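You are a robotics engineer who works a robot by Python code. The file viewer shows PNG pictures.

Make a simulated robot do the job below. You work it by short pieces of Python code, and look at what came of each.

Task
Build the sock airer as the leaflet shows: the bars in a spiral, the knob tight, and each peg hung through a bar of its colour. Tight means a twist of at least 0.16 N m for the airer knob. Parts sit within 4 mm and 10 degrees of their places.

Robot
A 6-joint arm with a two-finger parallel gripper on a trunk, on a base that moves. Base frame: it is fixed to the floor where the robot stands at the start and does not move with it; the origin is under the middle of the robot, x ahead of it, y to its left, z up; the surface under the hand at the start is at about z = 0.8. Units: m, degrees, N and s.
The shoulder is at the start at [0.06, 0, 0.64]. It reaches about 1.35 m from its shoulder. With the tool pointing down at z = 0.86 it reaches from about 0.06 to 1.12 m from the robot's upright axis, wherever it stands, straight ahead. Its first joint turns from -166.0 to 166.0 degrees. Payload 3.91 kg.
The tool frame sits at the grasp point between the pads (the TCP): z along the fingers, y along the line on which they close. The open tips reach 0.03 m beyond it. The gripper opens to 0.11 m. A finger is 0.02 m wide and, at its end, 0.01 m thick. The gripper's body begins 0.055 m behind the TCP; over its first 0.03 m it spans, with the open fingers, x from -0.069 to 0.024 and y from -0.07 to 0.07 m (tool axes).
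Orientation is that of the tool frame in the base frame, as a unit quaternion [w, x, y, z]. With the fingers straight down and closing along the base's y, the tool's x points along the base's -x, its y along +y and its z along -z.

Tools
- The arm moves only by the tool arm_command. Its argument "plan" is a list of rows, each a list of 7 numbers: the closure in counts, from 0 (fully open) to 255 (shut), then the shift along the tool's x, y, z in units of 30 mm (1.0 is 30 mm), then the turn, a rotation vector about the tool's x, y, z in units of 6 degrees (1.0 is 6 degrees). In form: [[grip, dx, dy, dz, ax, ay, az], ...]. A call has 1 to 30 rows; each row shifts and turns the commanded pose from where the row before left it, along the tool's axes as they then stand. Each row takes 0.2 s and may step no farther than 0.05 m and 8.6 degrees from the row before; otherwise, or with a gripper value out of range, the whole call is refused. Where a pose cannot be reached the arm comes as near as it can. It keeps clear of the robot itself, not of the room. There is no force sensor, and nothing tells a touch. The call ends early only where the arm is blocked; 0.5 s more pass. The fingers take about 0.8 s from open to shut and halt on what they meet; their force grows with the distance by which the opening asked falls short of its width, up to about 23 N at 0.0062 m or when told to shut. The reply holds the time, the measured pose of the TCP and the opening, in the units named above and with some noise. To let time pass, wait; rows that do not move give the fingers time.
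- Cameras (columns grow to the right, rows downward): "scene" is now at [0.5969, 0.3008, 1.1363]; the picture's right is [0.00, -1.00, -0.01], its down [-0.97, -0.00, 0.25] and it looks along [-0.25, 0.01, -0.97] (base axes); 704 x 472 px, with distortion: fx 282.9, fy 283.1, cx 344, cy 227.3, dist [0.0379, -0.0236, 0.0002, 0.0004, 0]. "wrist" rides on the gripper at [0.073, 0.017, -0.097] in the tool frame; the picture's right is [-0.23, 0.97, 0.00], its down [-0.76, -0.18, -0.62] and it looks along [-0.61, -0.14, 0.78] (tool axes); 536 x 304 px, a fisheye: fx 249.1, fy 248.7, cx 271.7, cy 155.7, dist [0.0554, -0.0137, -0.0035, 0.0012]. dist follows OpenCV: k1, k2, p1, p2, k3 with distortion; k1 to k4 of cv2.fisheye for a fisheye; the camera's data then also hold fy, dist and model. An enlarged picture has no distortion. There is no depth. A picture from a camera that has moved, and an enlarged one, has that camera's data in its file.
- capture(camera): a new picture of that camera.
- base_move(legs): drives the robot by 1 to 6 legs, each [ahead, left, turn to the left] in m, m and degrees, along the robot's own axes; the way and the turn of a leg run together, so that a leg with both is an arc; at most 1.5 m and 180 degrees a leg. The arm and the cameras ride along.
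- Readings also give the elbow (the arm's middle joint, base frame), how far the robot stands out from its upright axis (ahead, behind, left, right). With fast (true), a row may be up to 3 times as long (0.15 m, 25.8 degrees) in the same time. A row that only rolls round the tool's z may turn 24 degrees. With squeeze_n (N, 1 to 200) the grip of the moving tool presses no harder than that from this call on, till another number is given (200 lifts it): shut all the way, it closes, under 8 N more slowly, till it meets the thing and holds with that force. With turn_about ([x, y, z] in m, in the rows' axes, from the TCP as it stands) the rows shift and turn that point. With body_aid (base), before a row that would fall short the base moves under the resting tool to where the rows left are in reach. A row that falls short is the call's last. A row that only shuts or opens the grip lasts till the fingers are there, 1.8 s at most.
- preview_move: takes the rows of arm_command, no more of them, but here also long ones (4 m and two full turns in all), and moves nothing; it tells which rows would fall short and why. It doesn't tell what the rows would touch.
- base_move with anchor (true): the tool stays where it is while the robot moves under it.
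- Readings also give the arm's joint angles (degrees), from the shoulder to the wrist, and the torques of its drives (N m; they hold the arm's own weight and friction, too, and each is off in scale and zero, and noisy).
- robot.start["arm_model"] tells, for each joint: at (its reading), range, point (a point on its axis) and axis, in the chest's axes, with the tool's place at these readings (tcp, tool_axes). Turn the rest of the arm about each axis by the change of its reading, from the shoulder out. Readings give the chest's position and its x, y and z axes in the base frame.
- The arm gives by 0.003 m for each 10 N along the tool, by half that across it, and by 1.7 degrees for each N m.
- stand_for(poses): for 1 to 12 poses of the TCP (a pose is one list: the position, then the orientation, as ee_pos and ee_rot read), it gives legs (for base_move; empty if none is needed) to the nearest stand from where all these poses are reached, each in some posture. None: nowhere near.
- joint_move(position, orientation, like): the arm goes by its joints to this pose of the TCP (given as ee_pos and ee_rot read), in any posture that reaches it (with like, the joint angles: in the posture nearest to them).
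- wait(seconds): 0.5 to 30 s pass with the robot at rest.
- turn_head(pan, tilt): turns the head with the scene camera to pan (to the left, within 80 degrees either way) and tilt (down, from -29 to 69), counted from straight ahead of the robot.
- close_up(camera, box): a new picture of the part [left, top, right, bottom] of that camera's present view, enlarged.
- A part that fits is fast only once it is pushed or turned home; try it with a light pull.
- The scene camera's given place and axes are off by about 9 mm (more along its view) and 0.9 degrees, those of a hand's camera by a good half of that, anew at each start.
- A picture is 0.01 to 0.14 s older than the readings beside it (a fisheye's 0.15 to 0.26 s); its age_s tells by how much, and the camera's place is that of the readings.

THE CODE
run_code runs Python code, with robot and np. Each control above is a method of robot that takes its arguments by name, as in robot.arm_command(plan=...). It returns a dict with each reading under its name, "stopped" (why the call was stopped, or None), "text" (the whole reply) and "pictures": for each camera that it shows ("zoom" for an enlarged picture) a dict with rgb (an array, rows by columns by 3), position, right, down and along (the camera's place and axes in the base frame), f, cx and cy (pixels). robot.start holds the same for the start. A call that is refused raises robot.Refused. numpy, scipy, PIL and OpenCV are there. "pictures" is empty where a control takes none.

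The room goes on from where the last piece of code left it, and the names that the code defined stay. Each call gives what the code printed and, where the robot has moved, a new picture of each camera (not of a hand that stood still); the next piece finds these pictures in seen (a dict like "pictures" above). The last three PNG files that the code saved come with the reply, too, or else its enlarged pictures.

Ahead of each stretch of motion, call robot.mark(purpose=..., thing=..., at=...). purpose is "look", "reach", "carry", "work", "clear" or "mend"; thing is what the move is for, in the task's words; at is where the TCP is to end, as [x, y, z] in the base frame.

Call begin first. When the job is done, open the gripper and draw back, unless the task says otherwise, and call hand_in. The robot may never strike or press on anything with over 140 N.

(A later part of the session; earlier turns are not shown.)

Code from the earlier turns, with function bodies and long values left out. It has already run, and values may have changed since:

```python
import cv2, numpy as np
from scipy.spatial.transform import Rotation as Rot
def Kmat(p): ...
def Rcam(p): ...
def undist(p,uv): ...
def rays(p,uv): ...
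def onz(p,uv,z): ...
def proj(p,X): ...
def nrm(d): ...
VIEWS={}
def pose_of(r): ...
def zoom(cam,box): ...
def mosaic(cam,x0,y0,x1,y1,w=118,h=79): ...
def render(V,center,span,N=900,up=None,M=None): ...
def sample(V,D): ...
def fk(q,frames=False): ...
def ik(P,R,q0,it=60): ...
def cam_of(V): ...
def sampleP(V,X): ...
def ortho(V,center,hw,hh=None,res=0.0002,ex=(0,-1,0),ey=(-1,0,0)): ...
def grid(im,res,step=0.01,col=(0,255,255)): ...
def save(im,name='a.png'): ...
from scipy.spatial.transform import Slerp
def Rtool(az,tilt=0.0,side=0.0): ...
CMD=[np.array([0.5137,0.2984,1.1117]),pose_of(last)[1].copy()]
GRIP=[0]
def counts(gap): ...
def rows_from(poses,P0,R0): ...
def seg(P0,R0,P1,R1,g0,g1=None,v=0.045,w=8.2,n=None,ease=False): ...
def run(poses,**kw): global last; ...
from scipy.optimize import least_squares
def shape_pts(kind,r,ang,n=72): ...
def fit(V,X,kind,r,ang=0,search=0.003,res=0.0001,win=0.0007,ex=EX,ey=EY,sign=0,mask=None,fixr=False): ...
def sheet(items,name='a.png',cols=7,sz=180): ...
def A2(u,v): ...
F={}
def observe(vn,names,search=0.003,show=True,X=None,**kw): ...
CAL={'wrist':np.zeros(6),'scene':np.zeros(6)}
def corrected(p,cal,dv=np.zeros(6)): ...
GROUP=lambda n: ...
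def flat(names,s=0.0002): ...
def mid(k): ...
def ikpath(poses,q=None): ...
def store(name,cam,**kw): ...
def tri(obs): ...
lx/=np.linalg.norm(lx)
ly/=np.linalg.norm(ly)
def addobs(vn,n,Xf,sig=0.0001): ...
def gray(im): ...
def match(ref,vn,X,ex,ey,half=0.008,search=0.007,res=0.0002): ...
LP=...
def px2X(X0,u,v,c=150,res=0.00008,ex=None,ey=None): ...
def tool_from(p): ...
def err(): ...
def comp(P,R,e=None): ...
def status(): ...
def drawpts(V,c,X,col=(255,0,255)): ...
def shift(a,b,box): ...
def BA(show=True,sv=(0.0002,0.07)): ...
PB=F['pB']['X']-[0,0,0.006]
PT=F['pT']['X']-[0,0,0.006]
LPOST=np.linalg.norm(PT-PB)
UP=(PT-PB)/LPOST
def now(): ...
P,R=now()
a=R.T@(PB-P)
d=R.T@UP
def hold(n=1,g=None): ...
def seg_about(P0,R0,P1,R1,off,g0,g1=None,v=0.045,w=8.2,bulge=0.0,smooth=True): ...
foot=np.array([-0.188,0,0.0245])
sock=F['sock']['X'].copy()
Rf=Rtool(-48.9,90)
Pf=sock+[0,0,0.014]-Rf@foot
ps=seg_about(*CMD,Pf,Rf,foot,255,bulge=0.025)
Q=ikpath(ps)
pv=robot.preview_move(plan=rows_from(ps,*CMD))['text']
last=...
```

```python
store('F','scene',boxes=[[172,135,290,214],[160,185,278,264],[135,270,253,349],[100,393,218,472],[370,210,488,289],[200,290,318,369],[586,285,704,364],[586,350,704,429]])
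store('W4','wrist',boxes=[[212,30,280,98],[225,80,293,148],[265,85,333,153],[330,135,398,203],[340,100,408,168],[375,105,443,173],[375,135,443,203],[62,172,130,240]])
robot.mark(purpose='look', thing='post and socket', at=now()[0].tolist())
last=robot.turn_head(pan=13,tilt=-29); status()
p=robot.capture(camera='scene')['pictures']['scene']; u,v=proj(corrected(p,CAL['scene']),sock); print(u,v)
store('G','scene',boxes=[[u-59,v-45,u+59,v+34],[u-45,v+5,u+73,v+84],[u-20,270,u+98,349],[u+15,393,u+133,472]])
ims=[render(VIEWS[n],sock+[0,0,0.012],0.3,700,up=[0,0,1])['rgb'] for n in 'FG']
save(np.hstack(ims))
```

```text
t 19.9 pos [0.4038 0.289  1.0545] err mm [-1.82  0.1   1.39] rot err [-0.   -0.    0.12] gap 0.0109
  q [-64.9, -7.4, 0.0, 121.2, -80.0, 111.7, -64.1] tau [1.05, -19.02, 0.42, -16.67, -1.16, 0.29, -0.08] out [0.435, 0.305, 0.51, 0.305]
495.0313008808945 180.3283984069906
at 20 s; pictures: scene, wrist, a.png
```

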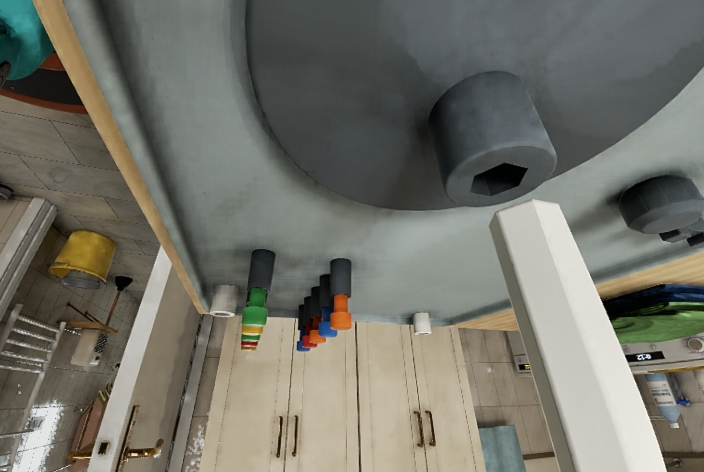

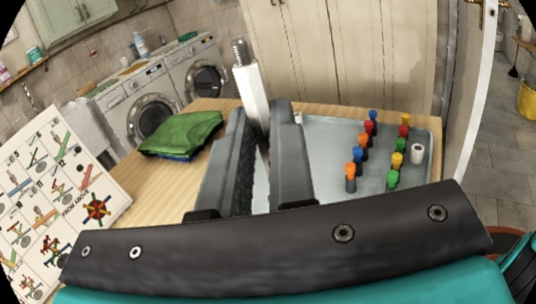

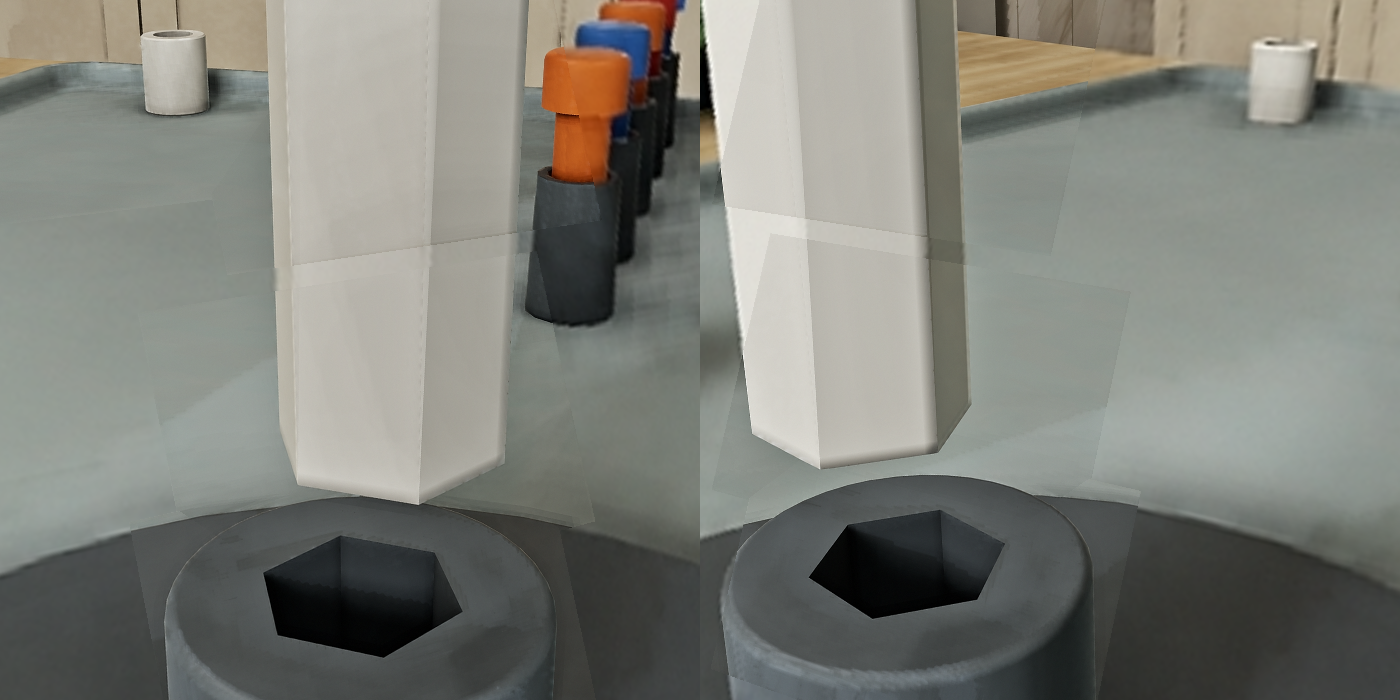

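```python
it=observe('F',['sock'],search=0.003,win=0.0005)+observe('G',['sock'],search=0.003,win=0.0005)
for n in LP:
    X=F[n]['X']; s=n
    for vn in ('F','W4'):
        Xf,sc=match('D',vn,X,lx,ly); s+=f' | {vn} {sc:.2f}'
        if sc>0.88: addobs(vn,n,Xf,0.00015); s+=f' {((Xf-X)@lx*1000):.1f},{((Xf-X)@ly*1000):.1f}'
    print(s)
BA(['sock','gH'])
def edge_search(V,X,T,w,n=31,sm=1.0,pol=None):
    """for points X with tangents T: normal (across the view ray), offset of the strongest edge, strength"""
    o=cam_of(V)['position']; D=X-o; N=np.cross(T,D); N/=np.linalg.norm(N,axis=1,keepdims=True)
    s=np.linspace(-w,w,n); st=s[1]-s[0]
    acc=0
    for a in (-1,0,1):
        acc=acc+sampleP(V,X[:,None]+s[None,:,None]*N[:,None]+a*0.00012*T[:,None]).astype(np.float32)/3
    from scipy.ndimage import gaussian_filter1d
    g=gaussian_filter1d(acc,max(sm,0.00005/st),axis=1,order=1,mode='nearest'); e=np.linalg.norm(g,axis=2)
    k=np.clip(e.argmax(1),1,n-2); i=np.arange(len(X)); a,b,d=e[i,k-1],e[i,k],e[i,k+1]; den=np.minimum(a-2*b+d,-1e-6)
    off=s[k]+np.clip(0.5*(a-d)/den,-1,1)*st
    uv=np.atleast_2d(proj(cam_of(V),X)); H,W=V['p']['rgb'].shape[:2]
    ok=(uv[:,0]>3)&(uv[:,0]<W-3)&(uv[:,1]>3)&(uv[:,1]<H-3)&(k>1)&(k<n-2)
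    return N,off,b*ok/st*0.0001
def fit_model(model,x0,views,wins=(0.002,0.001,0.0005,0.0003),prior=None,fs=0.00006,minstr=1.0):
    """model(x,campos,view)->(X,T): visible edge samples; visibility frozen by the x0 passed as last argument"""
    x=np.array(x0,float)
    for w in wins:
        data=[]
        for vn in views:
            V=VIEWS[vn]; o=cam_of(V)['position']; X,T,sel=model(x,o,vn,None)
            N,off,st=edge_search(V,X,T,w); ok=st>minstr
            data.append((vn,o,sel,N,X+off[:,None]*N,ok))
        def res(x):
            r=[(((model(x,o,vn,sel)[0]-E)*N).sum(1))[ok]/max(fs,w/6) for vn,o,sel,N,E,ok in data]
            if prior: r.append(prior(x))
            return np.concatenate(r)
        s=least_squares(res,x,loss='cauchy',x_scale=0.001); x=s.x
    out=[]
    for vn,o,sel,N,E,ok in data:
        r=((model(x,o,vn,sel)[0]-E)*N).sum(1); out.append((vn,int(len(r)),int((ok&(np.abs(r)<0.00012)).sum())))
    sd=np.sqrt(np.diag(np.linalg.pinv(s.jac.T@s.jac)))
    return x,sd,out
def overlay(vn,model,x,center,span,N=700,up=None):
    V=VIEWS[vn]; cam=cam_of(V)
    D=((np.asarray(center)-cam['position'])@Rcam(cam))@Rcam(V['p']).T
    c=render(V,V['p']['position']+D,span,N,up=up); X=model(x,cam['position'],vn,None)[0]
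    D=((X-cam['position'])@Rcam(cam))@Rcam(V['p']).T
    for u,v in np.atleast_2d(proj(c,c['position']+D)): cv2.circle(c['rgb'],(int(round(u)),int(round(v))),1,(255,0,255),-1)
    return c['rgb']
def post_frame(x):
    return x[:3],Rot.from_rotvec([x[3],x[4],0]).as_matrix()@Rot.from_euler('z',x[5]).as_matrix()
PH={'F':np.r_[np.linspace(0.001,0.02,12),np.linspace(0.022,0.05,10)],'G':np.r_[np.linspace(0.001,0.02,12),np.linspace(0.022,0.05,10)],'W4':np.linspace(0.204,0.221,12)}
def post_model(x,o,vn,sel):
    P,R=post_frame(x); a=x[6]; L=x[7]; rv=a/np.cos(np.pi/6)
    an=np.radians(np.arange(6)*60.); Nf=np.c_[np.cos(an),np.sin(an),0*an]; Vx=rv*np.c_[np.cos(an+np.pi/6),np.sin(an+np.pi/6),0*an]
    ol=R.T@(o-P)
    vis=(Nf@ol-a>0.002) if sel is None else sel
    X=[];T=[]; hs=PH[vn]
    for k in range(6):
        if vis[k] or vis[(k+1)%6]:
            for h in hs: X.append(Vx[k]+[0,0,h]); T.append([0,0,1])
        A,B=Vx[k-1],Vx[k]
        for s in np.linspace(0.12,0.88,8):
            if hs.min()<0.02 and vis[k]: X.append(A+(B-A)*s); T.append((B-A)/np.linalg.norm(B-A))
            if hs.max()>0.2 and vis[k]: X.append(A+(B-A)*s+[0,0,L]); T.append((B-A)/np.linalg.norm(B-A))
    return P+np.array(X)@R.T,np.array(T)@R.T,vis
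# start from the near foot corner seen in both views
cs=[render(VIEWS[n],sock+[0,0,0.012],0.3,700,up=[0,0,1]) for n in 'FG']
def ray_c(vn,c,uv):
    cam=cam_of(VIEWS[vn]); d=rays(c,uv)[0]@Rcam(VIEWS[vn]['p'])@Rcam(cam).T; return cam['position'],d
def tri2(rs):
    A=np.zeros((3,3)); b=np.zeros(3)
    for o,d in rs: M=np.eye(3)-np.outer(d,d); A+=M; b+=M@o
    return np.linalg.solve(A,b)
c1=tri2([ray_c('F',cs[0],[419,504]),ray_c('G',cs[1],[237,452])]); c2=tri2([ray_c('F',cs[0],[297,485]),ray_c('G',cs[1],[121,469])])
print(c1,c2,np.linalg.norm(c1-c2),F['sock']['X'])
P,R=now(); foot0=c1+R[:,2]*0.00693; print('foot in tool',R.T@(foot0-P))
```

```text
F sock [0.4221 0.2704 0.8511] d mm [ 0.4  -0.08  0.  ] r 6.34 ang 100.7 inl 1.00
G sock [0.4224 0.2705 0.8511] d mm [0.71 0.08 0.  ] r 6.34 ang 100.8 inl 1.00
L1 | F 0.00 | W4 0.96 2.1,0.9
L2 | F 0.99 -0.2,0.5 | W4 0.96 1.9,0.7
L3 | F 0.98 -0.2,0.6 | W4 0.97 1.8,0.8
L4 | F 0.98 -0.0,0.5 | W4 0.96 2.2,0.8
L5 | F 0.91 -0.1,0.6 | W4 0.89 1.6,0.7
L6 | F 0.00 | W4 0.47
L7 | F 0.00 | W4 0.96 1.9,0.9
L8 | F 0.97 -0.1,0.6 | W4 0.94 1.8,0.8
wrist dt mm [6.37 1.23 7.8 ] +- [0.46 0.66 0.57] dw deg [-0.224 -0.335 -0.058] +- [0.108 0.072 0.085]
scene dt mm [-5.44  7.64 10.94] +- [0.3  0.47 0.38] dw deg [0.471 0.347 0.367] +- [0.076 0.065 0.075]
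rms ray mm 0.065  radius 0.045  cost 25.7 n 98
 view A [ 0.03 -0.02 -0.09] [ 0.024 -0.007 -0.011]
 view B [ 0.02 -0.06  0.03] [ 0.022 -0.007 -0.003]
 view C [-0.04 -0.01  0.06] [0.031 0.001 0.017]
 view D [-0.13  0.09 -0.02] [-0.015  0.051  0.019]
 view E [0.06 0.07 0.03] [-0.04   0.028 -0.   ]
 view F [-0.03  0.05  0.02] [-0.021 -0.029  0.024]
 view G [-0.07 -0.01  0.03] [ 0.001 -0.015 -0.003]
 view S1 [ 0.03 -0.03 -0.03] [ 0.021  0.026 -0.006]
 view W0 [ 0.04 -0.08 -0.02] [ 0.041 -0.021 -0.006]
 view W1 [-2.4  -0.62  0.98] [-0.233  0.006  0.103]
 view W2 [-3.05  2.25  0.62] [-0.077  0.431  0.377]
 view W3 [0.04 0.06 0.06] [-0.004  0.07  -0.012]
 view W4 [-0.03  0.02 -0.04] [-0.044 -0.063  0.012]
  sock [0.4219 0.2706 0.8516] sd [0.35 0.28 0.54] r 6.30
  gH [0.5745 0.6331 0.8128] sd [0.55 0.98 0.92] r 6.28
[0.4176 0.2705 0.8611] [0.4234 0.2759 0.8613] 0.007890292515556957 [0.4219 0.2706 0.8516]
foot in tool [-0.1934  0.0018  0.03  ]
at 20 s; pictures: none, as the robot has not moved
```

```python
c1=tri2([ray_c('F',cs[0],[419,504]),ray_c('G',cs[1],[121,469])]); c2=tri2([ray_c('F',cs[0],[297,485]),ray_c('G',cs[1],[52,433])]); c3=tri2([ray_c('F',cs[0],[504,462]),ray_c('G',cs[1],[237,452])])
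print(c1,c2,c3,np.linalg.norm(c1-c2),np.linalg.norm(c3-c2))
foot0=c2+c3-c1; print('foot in tool',R.T@(foot0-P))
ax=P+R@[0,0,0.024]-foot0; ax/=np.linalg.norm(ax)
x0=np.r_[foot0,-ax[1],ax[0],np.radians(41),0.006,0.222]
pr=lambda x:[(x[6]-0.006)/0.0002,(x[7]-0.222)/0.002]
x,sd,o=fit_model(post_model,x0,['F','G'],wins=(0.001,0.0005,0.0003),prior=pr); print(x[:3],np.degrees(x[3:6]),x[6:]*1000,sd*1000,o)
Pp,Rp=post_frame(x); top=Pp+Rp[:,2]*0.222
print('top in tool',R.T@(top-P),'foot in tool',R.T@(Pp-P))
save(np.hstack([overlay(n,post_model,x,Pp+[0,0,0.01],0.4,500,up=[0,0,1]) for n in 'FG']+[overlay('W4',post_model,x,top,0.2,500,up=[0,0,1])]))
```

```text
[0.4127 0.2807 0.8666] [0.4196 0.282  0.8665] [0.4105 0.2742 0.8666] 0.007009536588163893 0.012001582968564904
foot in tool [-0.188  -0.0013  0.019 ]
[0.4173 0.2755 0.8665] [ 0.4111  0.235  41.0948] [  5.9911 222.    ] [0.0276 0.0269 0.0208 1.1563 1.2771 2.7178 0.0089 2.    ] [('F', 112, 81), ('G', 112, 75)]
top in tool [ 0.0339 -0.0009  0.0209] foot in tool [-0.188  -0.0013  0.0191]
at 20 s; pictures: a.png
```

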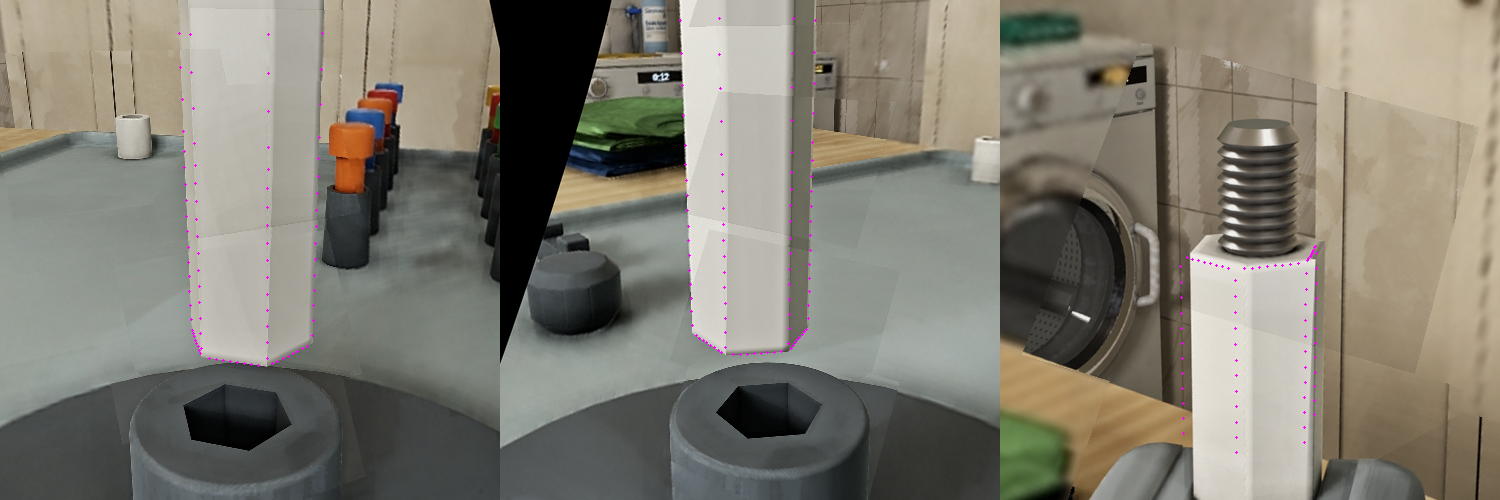

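```python
x,sd,o=fit_model(post_model,x,['F','G','W4'],wins=(0.0015,0.001,0.0005,0.0003),prior=pr); print(x[:3],np.degrees(x[3:6]),x[6:]*1000,o)
XP=x.copy()
def apply_delta(Pcur,Rcur,Pdes,Rdes):
    """new commanded tool pose that takes a held part from (Pcur,Rcur) to (Pdes,Rdes)"""
    dR=Rdes@Rcur.T; Pm=now()[0]
    return CMD[0]+(Pdes+dR@(Pm-Pcur)-Pm),dR@CMD[1]
def settle(t=0.5):
    global last
    last=robot.wait(seconds=t); status()
sock=F['sock']['X'].copy(); SOCKAZ=100.9
Pp,Rp=post_frame(XP); Rdes=Rot.from_euler('z',SOCKAZ-60,degrees=True).as_matrix()
camG=VIEWS['G']['c']; POST_IN_CAM=(Rcam(camG).T@(Pp-camG['position']),Rcam(camG).T@Rp)
Pc,Rc_=apply_delta(Pp,Rp,sock+[0,0,0.0025],Rdes)
robot.mark(purpose='carry', thing='post', at=Pc.tolist())
run(seg(*CMD,Pc,Rc_,255,n=2)+[(Pc,Rc_,255)]*2)
def post_vs_sock(name):
    p=robot.capture(camera='scene')['pictures']['scene']; c=corrected(p,CAL['scene']); u,v=proj(c,sock)
    V=store(name,'scene',boxes=[[u-62,v-45,u+62,v+38]])
    Pp=c['position']+Rcam(c)@POST_IN_CAM[0]; Rp=Rcam(c)@POST_IN_CAM[1]
    print('foot - socket mm (by pose)',((Pp-sock)*1000).round(2),'lean',np.degrees(Rp[:2,2]).round(2),'az',np.degrees(np.arctan2(Rp[1,0],Rp[0,0])).round(2))
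    return V,Pp,Rp
V,Pp,Rp=post_vs_sock('H')
PH['H']=np.linspace(0.001,0.012,8)
xh=np.r_[Pp,-Rp[1,2],Rp[0,2],np.arctan2(Rp[1,0],Rp[0,0]),XP[6:]]
def sock_model(x,o,vn,sel):
    P,N=shape_pts('h',0.0063,SOCKAZ,48); Xs=np.c_[P,0*P[:,0]]; T=np.c_[-N[:,1],N[:,0],0*P[:,0]]
    t=np.arange(60)*2*np.pi/60; Xc=0.01335*np.c_[np.cos(t),np.sin(t),0*t]; Tc=np.c_[-np.sin(t),np.cos(t),0*t]
    return np.vstack([Xs,Xc])+x[:3],np.vstack([T,Tc]),None
both=lambda x,o,vn,sel:(np.vstack([post_model(xh,o,vn,None)[0],sock_model(sock,o,vn,None)[0]]),)
save(overlay('H',both,None,sock,0.2,900,up=[0,0,1]))
```

```text
[0.4173 0.2756 0.8665] [ 0.6705  0.179  41.5993] [  5.9643 223.0098] [('F', 112, 64), ('G', 112, 83), ('W4', 72, 48)]
t 21.5 pos [0.4082 0.2854 1.0414] err mm [-1.64 -0.93  0.88] rot err [ 0.21 -0.06  0.28] gap 0.0109
  q [-64.2, -6.9, 0.0, 122.2, -79.9, 111.4, -62.9] tau [1.27, -19.97, 0.31, -16.05, -1.23, 0.26, -0.11] out [0.44, 0.305, 0.508, 0.305]
foot - socket mm (by pose) [ 0.47 -0.17  3.04] lean [ 0.   -0.22] az 41.11
at 21 s; pictures: scene, wrist, a.png
```

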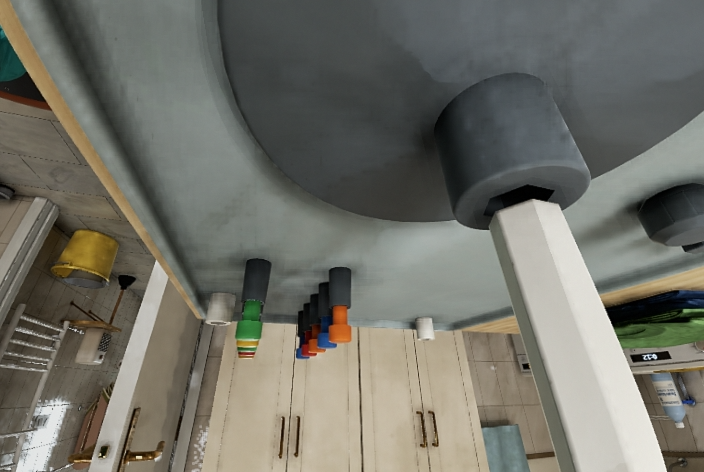

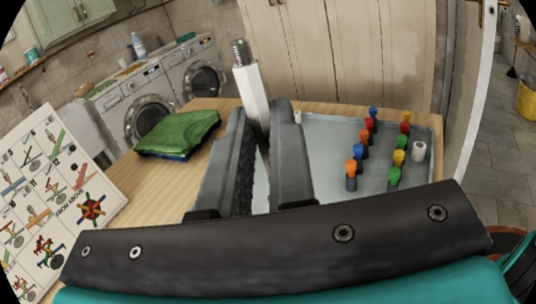

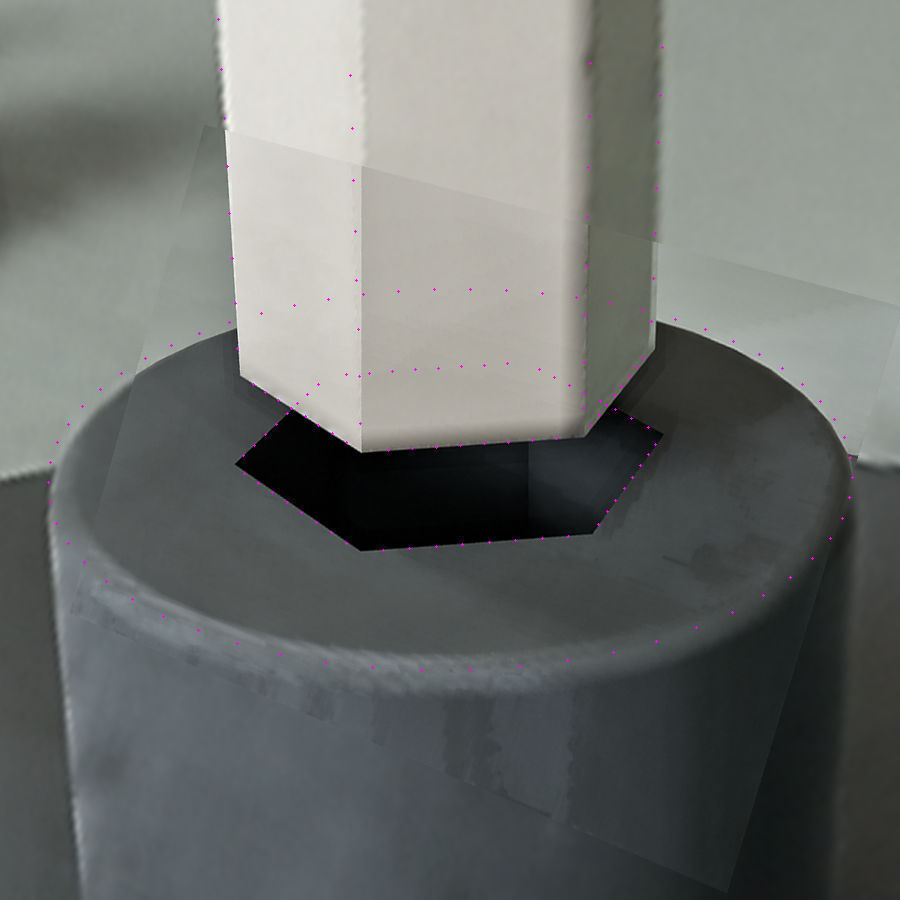

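```python
def post_now():
    p=robot.capture(camera='scene')['pictures']['scene']; c=corrected(p,CAL['scene'])
    Pp=c['position']+Rcam(c)@POST_IN_CAM[0]; Rp=Rcam(c)@POST_IN_CAM[1]
    print('  foot - socket mm',((Pp-sock)*1000).round(2),'lean',np.degrees(Rp[:2,2]).round(2),'az',np.degrees(np.arctan2(Rp[1,0],Rp[0,0])).round(2))
    return Pp,Rp
def nudge(d,n=1,h=2,**kw):
    P1=CMD[0]+np.asarray(d,float)
    return run(seg(*CMD,P1,CMD[1],GRIP[0],n=n)+[(P1,CMD[1].copy(),GRIP[0])]*h,**kw)
robot.mark(purpose='carry', thing='post', at=(now()[0]+[0,0,-0.04]).tolist())
nudge(sock+[0,0,0.0008]-Pp)
Pp,Rp=post_now()
```

```text
t 22.1 pos [0.4077 0.2854 1.0404] err mm [-1.67 -1.1   2.12] rot err [ 0.13 -0.03  0.2 ] gap 0.0109
  q [-64.3, -6.8, 0.0, 122.4, -79.8, 111.5, -62.6] tau [1.37, -19.9, 0.61, -16.26, -1.1, 0.29, -0.13] out [0.439, 0.305, 0.509, 0.305]
  foot - socket mm [-0.13  0.02  0.76] lean [-0.01 -0.21] az 41.11
at 22 s; pictures: scene, wrist
```

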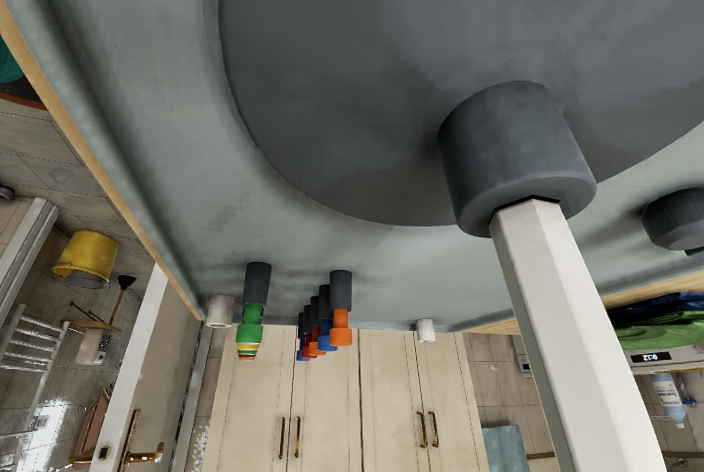

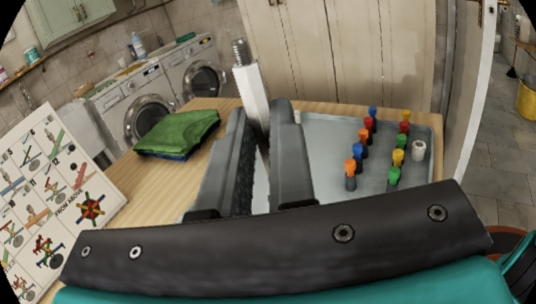

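```python
nudge([0.0001,0,-0.0068],n=3)
Pp,Rp=post_now()
z=zoom('scene',[450,150,610,260])
```

```text
t 23.2 pos [0.4084 0.2853 1.0331] err mm [-1.07 -1.2   1.62] rot err [0.24 0.01 0.09] gap 0.0109
  q [-64.2, -6.6, 0.0, 122.9, -79.4, 111.2, -61.7] tau [1.7, -20.37, 0.29, -16.43, -1.28, 0.41, -0.09] out [0.44, 0.305, 0.508, 0.305]
  foot - socket mm [ 0.05 -0.22 -6.46] lean [ 0.04 -0.3 ] az 41.12
at 23 s; pictures: scene, wrist, 213_zoom.png
```

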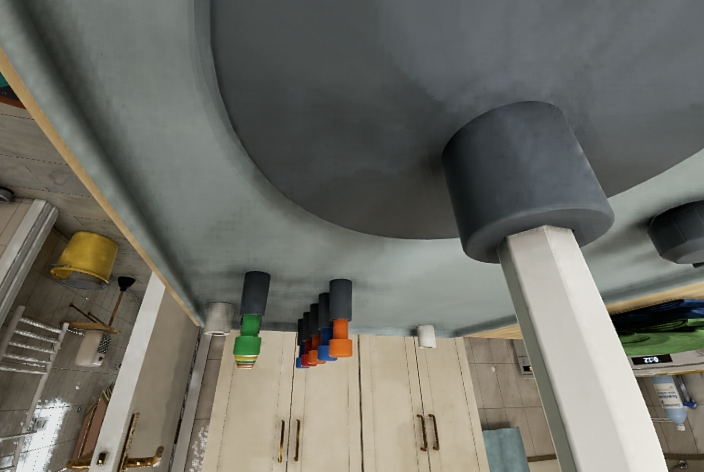

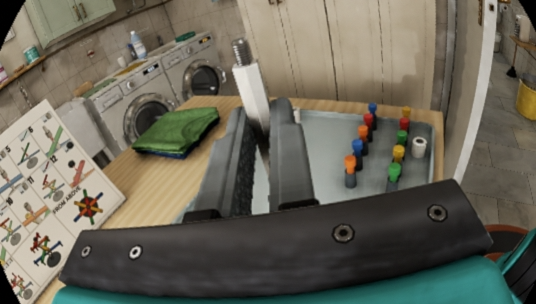

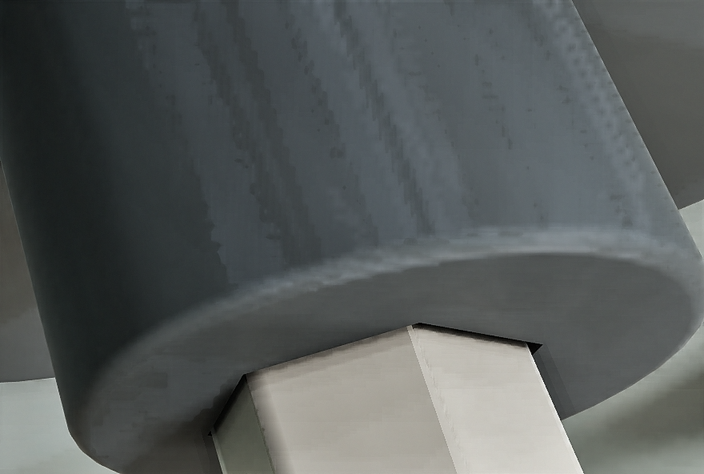

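```python
zref=zoom('wrist',[212,30,280,98])
def slip():
    z=zoom('wrist',[212,30,280,98]); s=shift(zref['rgb'],z['rgb'],(150,60,300,260)); 
    print('  stud shift in grip mm',round(s[0]/z['f']*125,2),round(s[1]/z['f']*125,2),round(float(s[2]),2)); return s
save(zref['rgb'])
nudge([0,0.0001,-0.022],n=4); Pp,Rp=post_now(); slip()
for i in range(4):
    z0_=Pp[2]
    nudge([0,0,-0.003],n=1); Pp,Rp=post_now(); s=slip()
    if z0_-Pp[2]<0.002 or abs(s[1])>8: break
```

```text
t 24.5 pos [0.4075 0.286  1.0105] err mm [-1.97 -0.6   1.02] rot err [ 0.13 -0.03  0.2 ] gap 0.0109
  q [-64.2, -5.6, 0.0, 124.6, -78.6, 110.8, -59.1] tau [2.09, -21.06, 0.35, -15.46, -1.06, 0.45, -0.15] out [0.44, 0.305, 0.51, 0.305]
  foot - socket mm [  0.18  -0.63 -28.86] lean [ 0.   -0.09] az 41.13
  stud shift in grip mm 0.0 -0.03 0.98
t 25.2 pos [0.4066 0.287  1.0088] err mm [-2.87  0.4   2.32] rot err [-0.08 -0.29  0.28] gap 0.0109
  q [-64.3, -5.5, 0.0, 124.7, -78.7, 110.9, -58.9] tau [2.45, -16.48, 0.5, -11.69, 0.33, -0.49, -0.13] out [0.439, 0.305, 0.51, 0.305]
  foot - socket mm [  0.11  -0.57 -29.92] lean [-0.21  0.05] az 41.16
  stud shift in grip mm 0.08 -0.06 0.99
at 25 s; pictures: scene, wrist, a.png
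```

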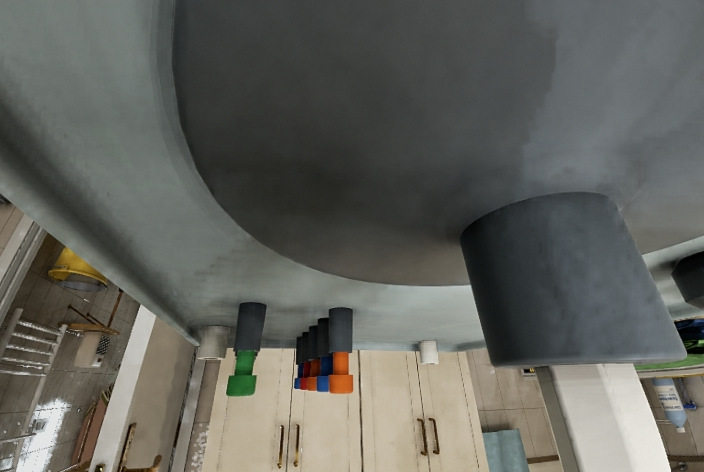

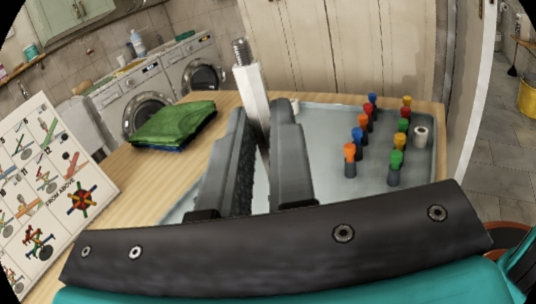

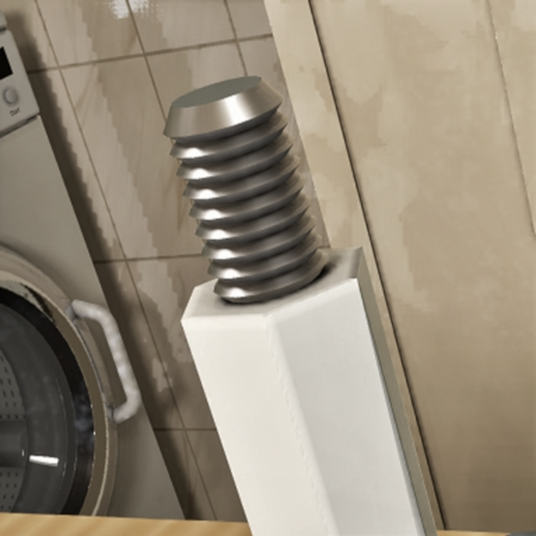

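```python
robot.mark(purpose='work', thing='post', at=now()[0].tolist())
nudge([0,0,-0.003],n=1,h=1); Pp,Rp=post_now(); s=slip()
nudge([0,0,0.0048],n=1,h=2); Pp,Rp=post_now(); s=slip()
```

```text
t 25.7 pos [0.4068 0.287  1.0086] err mm [-2.67  0.4   5.12] rot err [-0.39 -0.58  0.46] gap 0.011
  q [-64.2, -5.3, 0.0, 124.8, -79.0, 111.1, -58.7] tau [2.12, -13.37, 0.21, -7.82, 1.86, -1.68, -0.09] out [0.439, 0.305, 0.511, 0.305]
  foot - socket mm [  1.27  -1.66 -29.93] lean [-0.53  0.37] az 41.14
  stud shift in grip mm 0.04 -0.1 0.98
t 26.4 pos [0.4069 0.287  1.0086] err mm [-2.57  0.4   0.32] rot err [-0.43 -0.66  0.28] gap 0.0109
  q [-64.2, -5.4, 0.0, 124.8, -79.0, 111.1, -58.8] tau [1.89, -19.68, 0.21, -15.48, -0.85, 0.0, -0.12] out [0.439, 0.305, 0.511, 0.305]
  foot - socket mm [  1.33  -1.69 -29.96] lean [-0.5   0.38] az 41.11
  stud shift in grip mm 0.05 -0.29 0.98
at 26 s; pictures: scene, wrist, 225_zoom.png, 228_zoom.png
```

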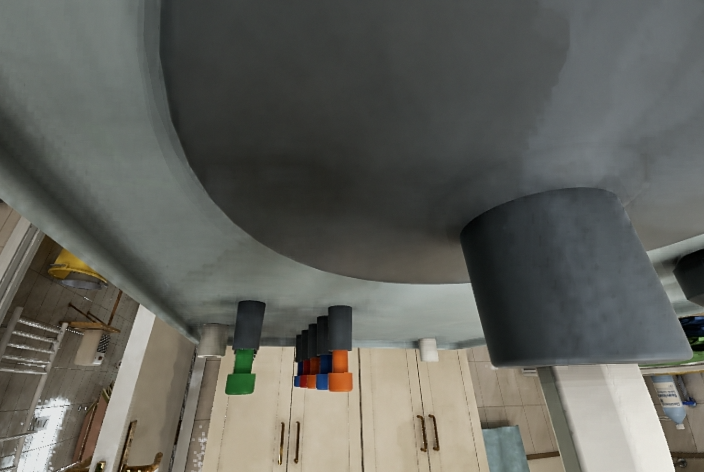

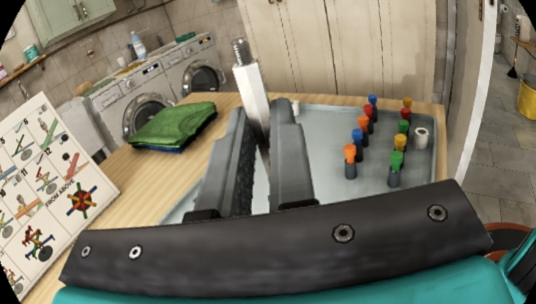

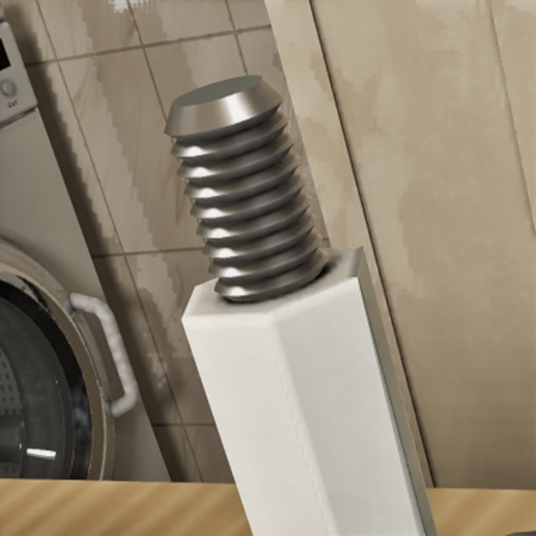

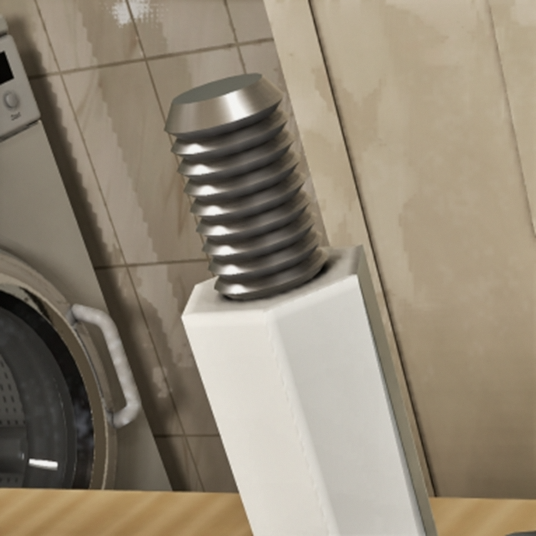

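```python
P,R=now()
Pb=CMD[0]-R[:,2]*0.04+[0,0,0.02]
robot.mark(purpose='clear', thing='post', at=Pb.tolist())
g=counts(0.035)
run(hold(1,g)+[(CMD[0]-R[:,2]*0.018,CMD[1].copy(),g),(Pb,CMD[1].copy(),g)]+[(Pb,CMD[1].copy(),g)]*2)
top=sock+[0,0,0.192]
store('W5','wrist',pts=[top+[0,0,0.003],top-[0,0,0.025]],boxes=[[335,130,403,198],[385,120,453,188],[345,85,413,153],[385,85,453,153]])
store('I','scene',pts=[sock,sock+[0,0,0.02],sock+[0,0,0.04]],boxes=[[290,285,408,364],[185,285,303,364]])
save(np.hstack([render(VIEWS['W5'],top,0.15,600,up=[0,0,1])['rgb'],render(VIEWS['I'],sock+[0,0,0.02],0.3,600,up=[0,0,1])['rgb']]))
```

```text
t 27.8 pos [0.3811 0.3159 1.0283] err mm [-2.3  -1.03  0.98] rot err [-0.01 -0.14  0.28] gap 0.0351
  q [-68.4, -4.7, 0.0, 121.8, -77.2, 114.8, -60.3] tau [1.73, -21.13, 0.47, -15.53, -1.06, 0.36, -0.04] out [0.422, 0.305, 0.538, 0.305]
at 28 s; pictures: scene, wrist, a.png
```

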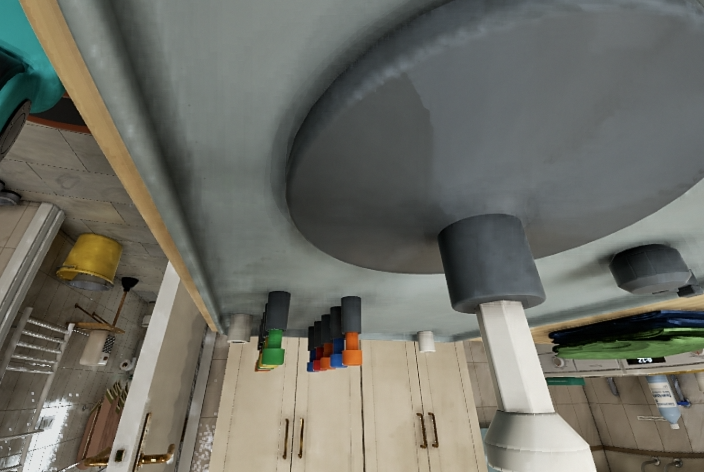

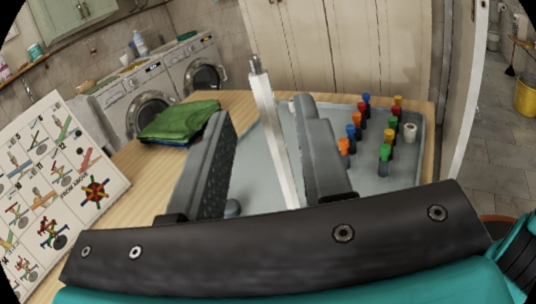

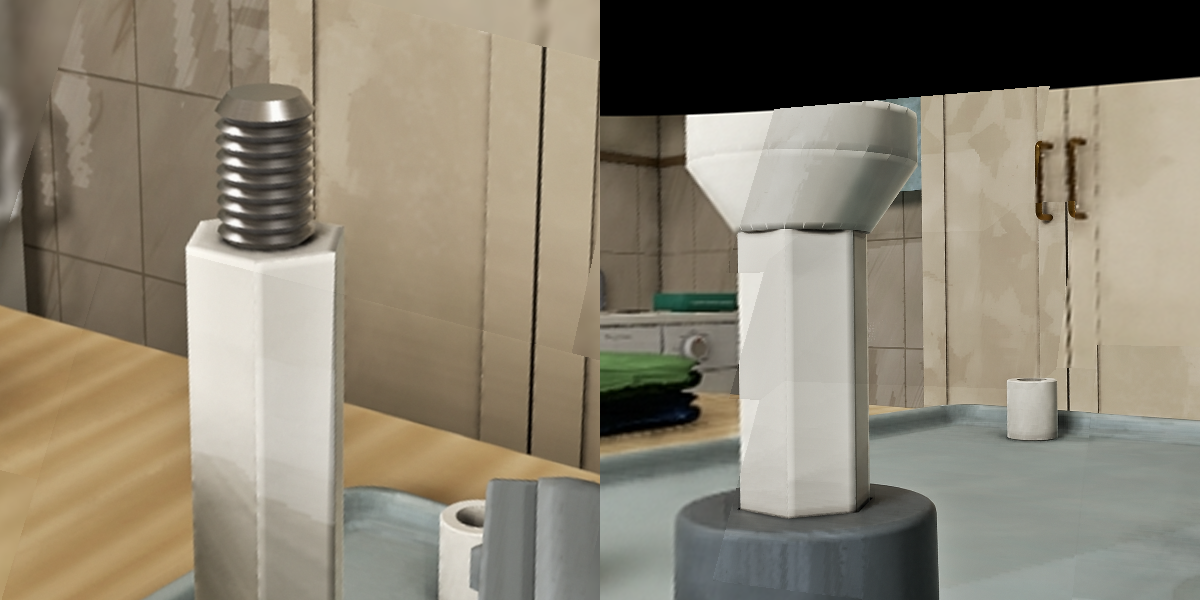

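```python
PH['W5']=np.linspace(0.185,0.221,14); PH['I']=np.linspace(0.032,0.055,12)
x0=np.r_[sock-[0,0,0.03],0,0,np.radians(41),0.006,0.2225]
pr=lambda x:np.r_[(x[6]-0.006)/0.00002,(x[7]-0.2225)/0.001,(x[2]-x0[2])/0.0001,(x[:2]-x0[:2])/0.0005,(x[5]-x0[5])/0.02]
x,sd,o=fit_model(post_model,x0,['I','W5'],wins=(0.003,0.0015,0.001,0.0005,0.0003),prior=pr); print(x[:3],np.degrees(x[3:6]),x[6:]*1000,o)
XP=x.copy(); Pp,Rp=post_frame(x); TOP=Pp+Rp[:,2]*x[7]; print('top',TOP,(TOP-sock)*1000)
save(np.hstack([overlay('W5',post_model,x,TOP-[0,0,0.01],0.17,600,up=[0,0,1]),overlay('I',post_model,x,sock+[0,0,0.012],0.25,600,up=[0,0,1])]))
def bar_axis(k):
    d=F[k+'L']['X']-F[k+'R']['X']; return np.degrees(np.arctan2(d[1],d[0])),np.linalg.norm(d)/2
for k in 'bgyor': print(k,F[k+'H']['X'],bar_axis(k))
def hdir(az): return np.array([np.cos(np.radians(az)),np.sin(np.radians(az)),0])
for az in (-79.1,100.9):
    Rg=Rtool(az,30); tip=F['bH']['X']-0.05*hdir(az)-[0,0,0.009]; Pg=tip-0.03*Rg[:,2]
    Q=ikpath(seg(*CMD,Pg,Rg,0)); print(az,'pick',Q[-1].round(0))
    for z in (1.07,0.90):
        Pf=Pg+np.r_[sock[:2],z]-F['bH']['X']; print('  place',ik(Pf,Rg,Q[-1])[0].round(0))
ims=[grid(ortho(VIEWS['A'],F['bH']['X']-[0,0,dz],0.15,0.06,0.00025,ex=hdir(-79.1),ey=-hdir(10.9)),0.00025) for dz in (0,0.008)]
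save(np.vstack(ims),'b.png')
```

```text
[0.4163 0.2752 0.8216] [-1.6478 -2.1961 52.1187] [  5.242  228.6943] [('I', 48, 47), ('W5', 58, 39)]
top [0.4075 0.2817 1.05  ] [-14.3802  11.1009 198.4332]
b [0.4049 0.5757 0.8251] (np.float64(100.70875079827029), np.float64(0.13024415335139067))
g [0.5745 0.6331 0.8128] (np.float64(100.86739286720604), np.float64(0.11233546257182203))
y [0.5215 0.6022 0.8251] (np.float64(100.72784853634134), np.float64(0.09415759228550398))
o [0.3599 0.5699 0.8251] (np.float64(100.6906388662643), np.float64(0.07611942169511224))
r [0.4686 0.5894 0.8251] (np.float64(100.73404102278374), np.float64(0.05811499252895593))
-79.1 pick [-67.  23.   0.  87. -16.  95. -32.]
  place [-53.  -5.   0.  97. -23. 108. -51.]
  place [-53.  -3.   0. 113. -22.  91. -44.]
100.9 pick [ -48.    0.    0.  117.   33.   48. -252.]
  place [ -15.  -18.    0.  108.   30.   88. -266.]
  place [ -15.  -17.    0.  125.   32.   72. -276.]
at 28 s; pictures: a.png, b.png
```

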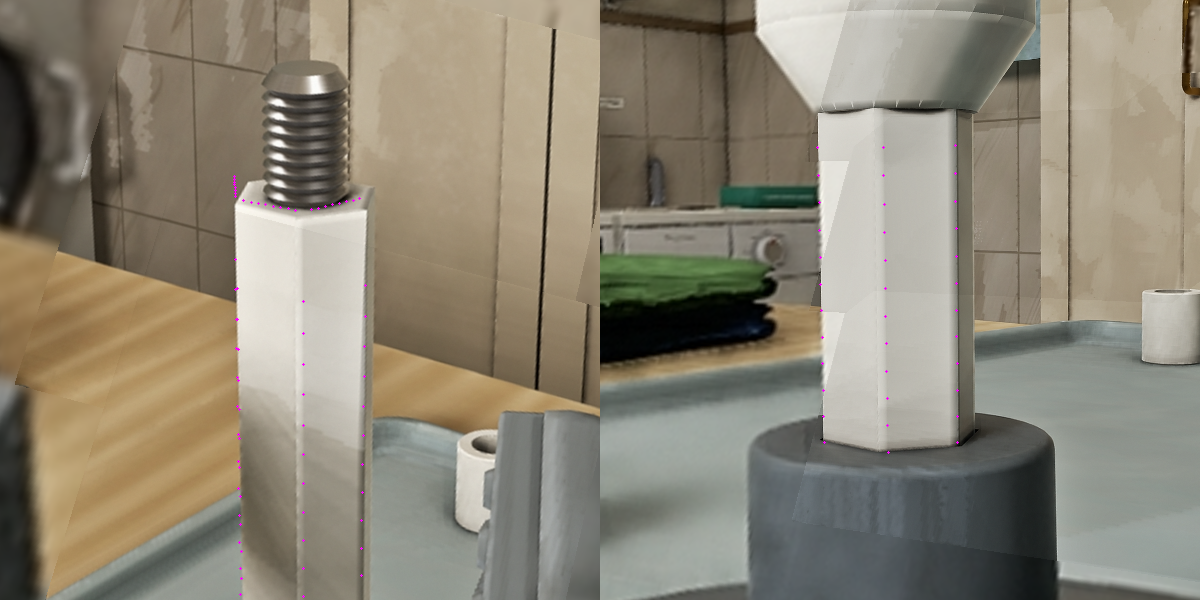

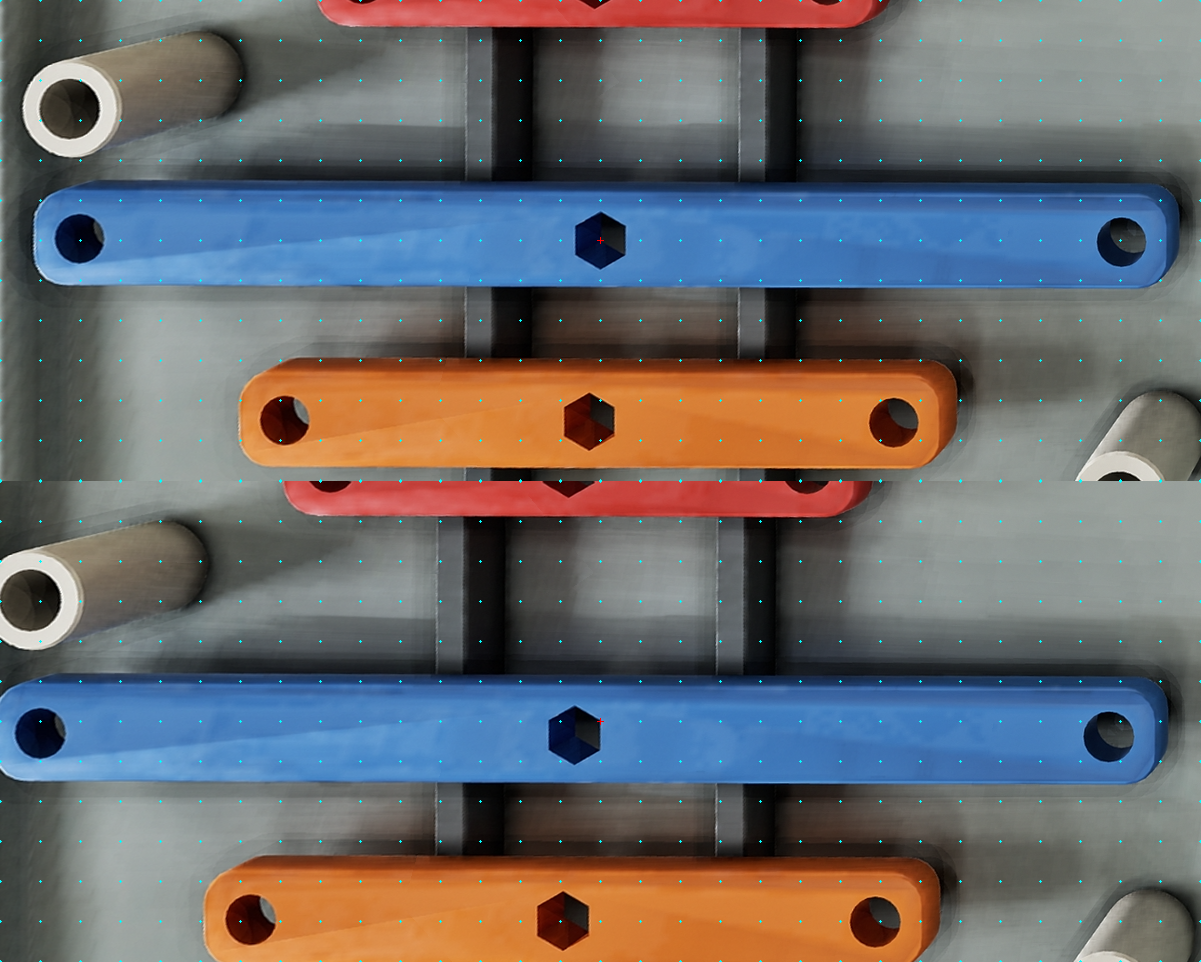

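```python
def fit_model(model,x0,views,wins=(0.002,0.001,0.0005,0.0003),prior=None,fs=0.00006,minstr=1.0):
    x=np.array(x0,float)
    for w in wins:
        data=[]
        for vn in views:
            V=VIEWS[vn]; o=cam_of(V)['position']; X,T,sel=model(x,o,vn,None)
            N,off,st=edge_search(V,X,T,w,n=41 if w>0.0012 else 31); ok=st>minstr
            data.append((vn,o,sel,N,X+off[:,None]*N,ok))
        def res(x):
            r=np.concatenate([(((model(x,o,vn,sel)[0]-E)*N).sum(1))[ok]/max(fs,w/6) for vn,o,sel,N,E,ok in data])
            r=np.sign(r)*np.sqrt(np.log1p(r*r))*0.5
            return np.r_[r,prior(x)] if prior else r
        s=least_squares(res,x,x_scale=0.001); x=s.x
    out=[]
    for vn,o,sel,N,E,ok in data:
        r=((model(x,o,vn,sel)[0]-E)*N).sum(1); out.append((vn,int(len(r)),int((ok&(np.abs(r)<0.00012)).sum())))
    return x,np.sqrt(np.diag(np.linalg.pinv(s.jac.T@s.jac))),out
x,sd,o=fit_model(post_model,x0,['I','W5'],wins=(0.003,0.0015,0.001,0.0005,0.0003),prior=pr); print(x[:3],np.degrees(x[3:6]),x[6:]*1000,o)
XP=x.copy(); Pp,Rp=post_frame(x); TOP=Pp+Rp[:,2]*x[7]; print('top',TOP,(TOP-sock)*1000)
save(np.hstack([overlay('W5',post_model,x,TOP-[0,0,0.01],0.17,600,up=[0,0,1]),overlay('I',post_model,x,sock+[0,0,0.012],0.25,600,up=[0,0,1])]))
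az=bar_axis('b')[0]-180; Rg=Rtool(az,30); tip=F['bH']['X']-0.054*hdir(az)-[0,0,0.009]; Pg=tip-0.03*Rg[:,2]
Ppre=Pg+[0,0,0.035]
ps=seg_about(*CMD,Ppre,Rg,np.zeros(3),GRIP[0],bulge=0.03); Q=ikpath(ps); print(len(ps),Q.min(0).round(0),Q.max(0).round(0))
pv=robot.preview_move(plan=rows_from(ps,*CMD))['text']; print(pv)
if pv.startswith('every row'):
    robot.mark(purpose='reach', thing='blue bar', at=Pg.tolist())
    last=robot.turn_head(pan=0,tilt=42); print(last['head pan, tilt'],last['stopped'],last['stands out'])
    run(ps+[ps[-1]]*2)
```

```text
[0.4222 0.2712 0.8216] [ 1.026   0.2946 42.4112] [  5.9927 221.4517] [('I', 48, 27), ('W5', 80, 42)]
top [0.4234 0.2673 1.043 ] [  1.4748  -3.3817 191.4031]
11 [-69.  -1.   0.  84. -70.  98. -57.] [-67.  23.   0. 116. -16. 115. -32.]
every row is in reach
[2.1, 30.2] None [0.422, 0.305, 0.538, 0.305]
t 32.4 pos [0.3901 0.6428 0.8776] err mm [-1.99 -0.72  0.49] rot err [-0.04 -0.06  0.06] gap 0.0351
  q [-67.4, 21.9, 0.0, 84.8, -16.3, 98.5, -32.1] tau [1.08, -50.45, 0.19, -16.63, -0.27, 0.16, -0.11] out [0.444, 0.305, 0.806, 0.305]
at 32 s; pictures: scene, wrist, a.png
```

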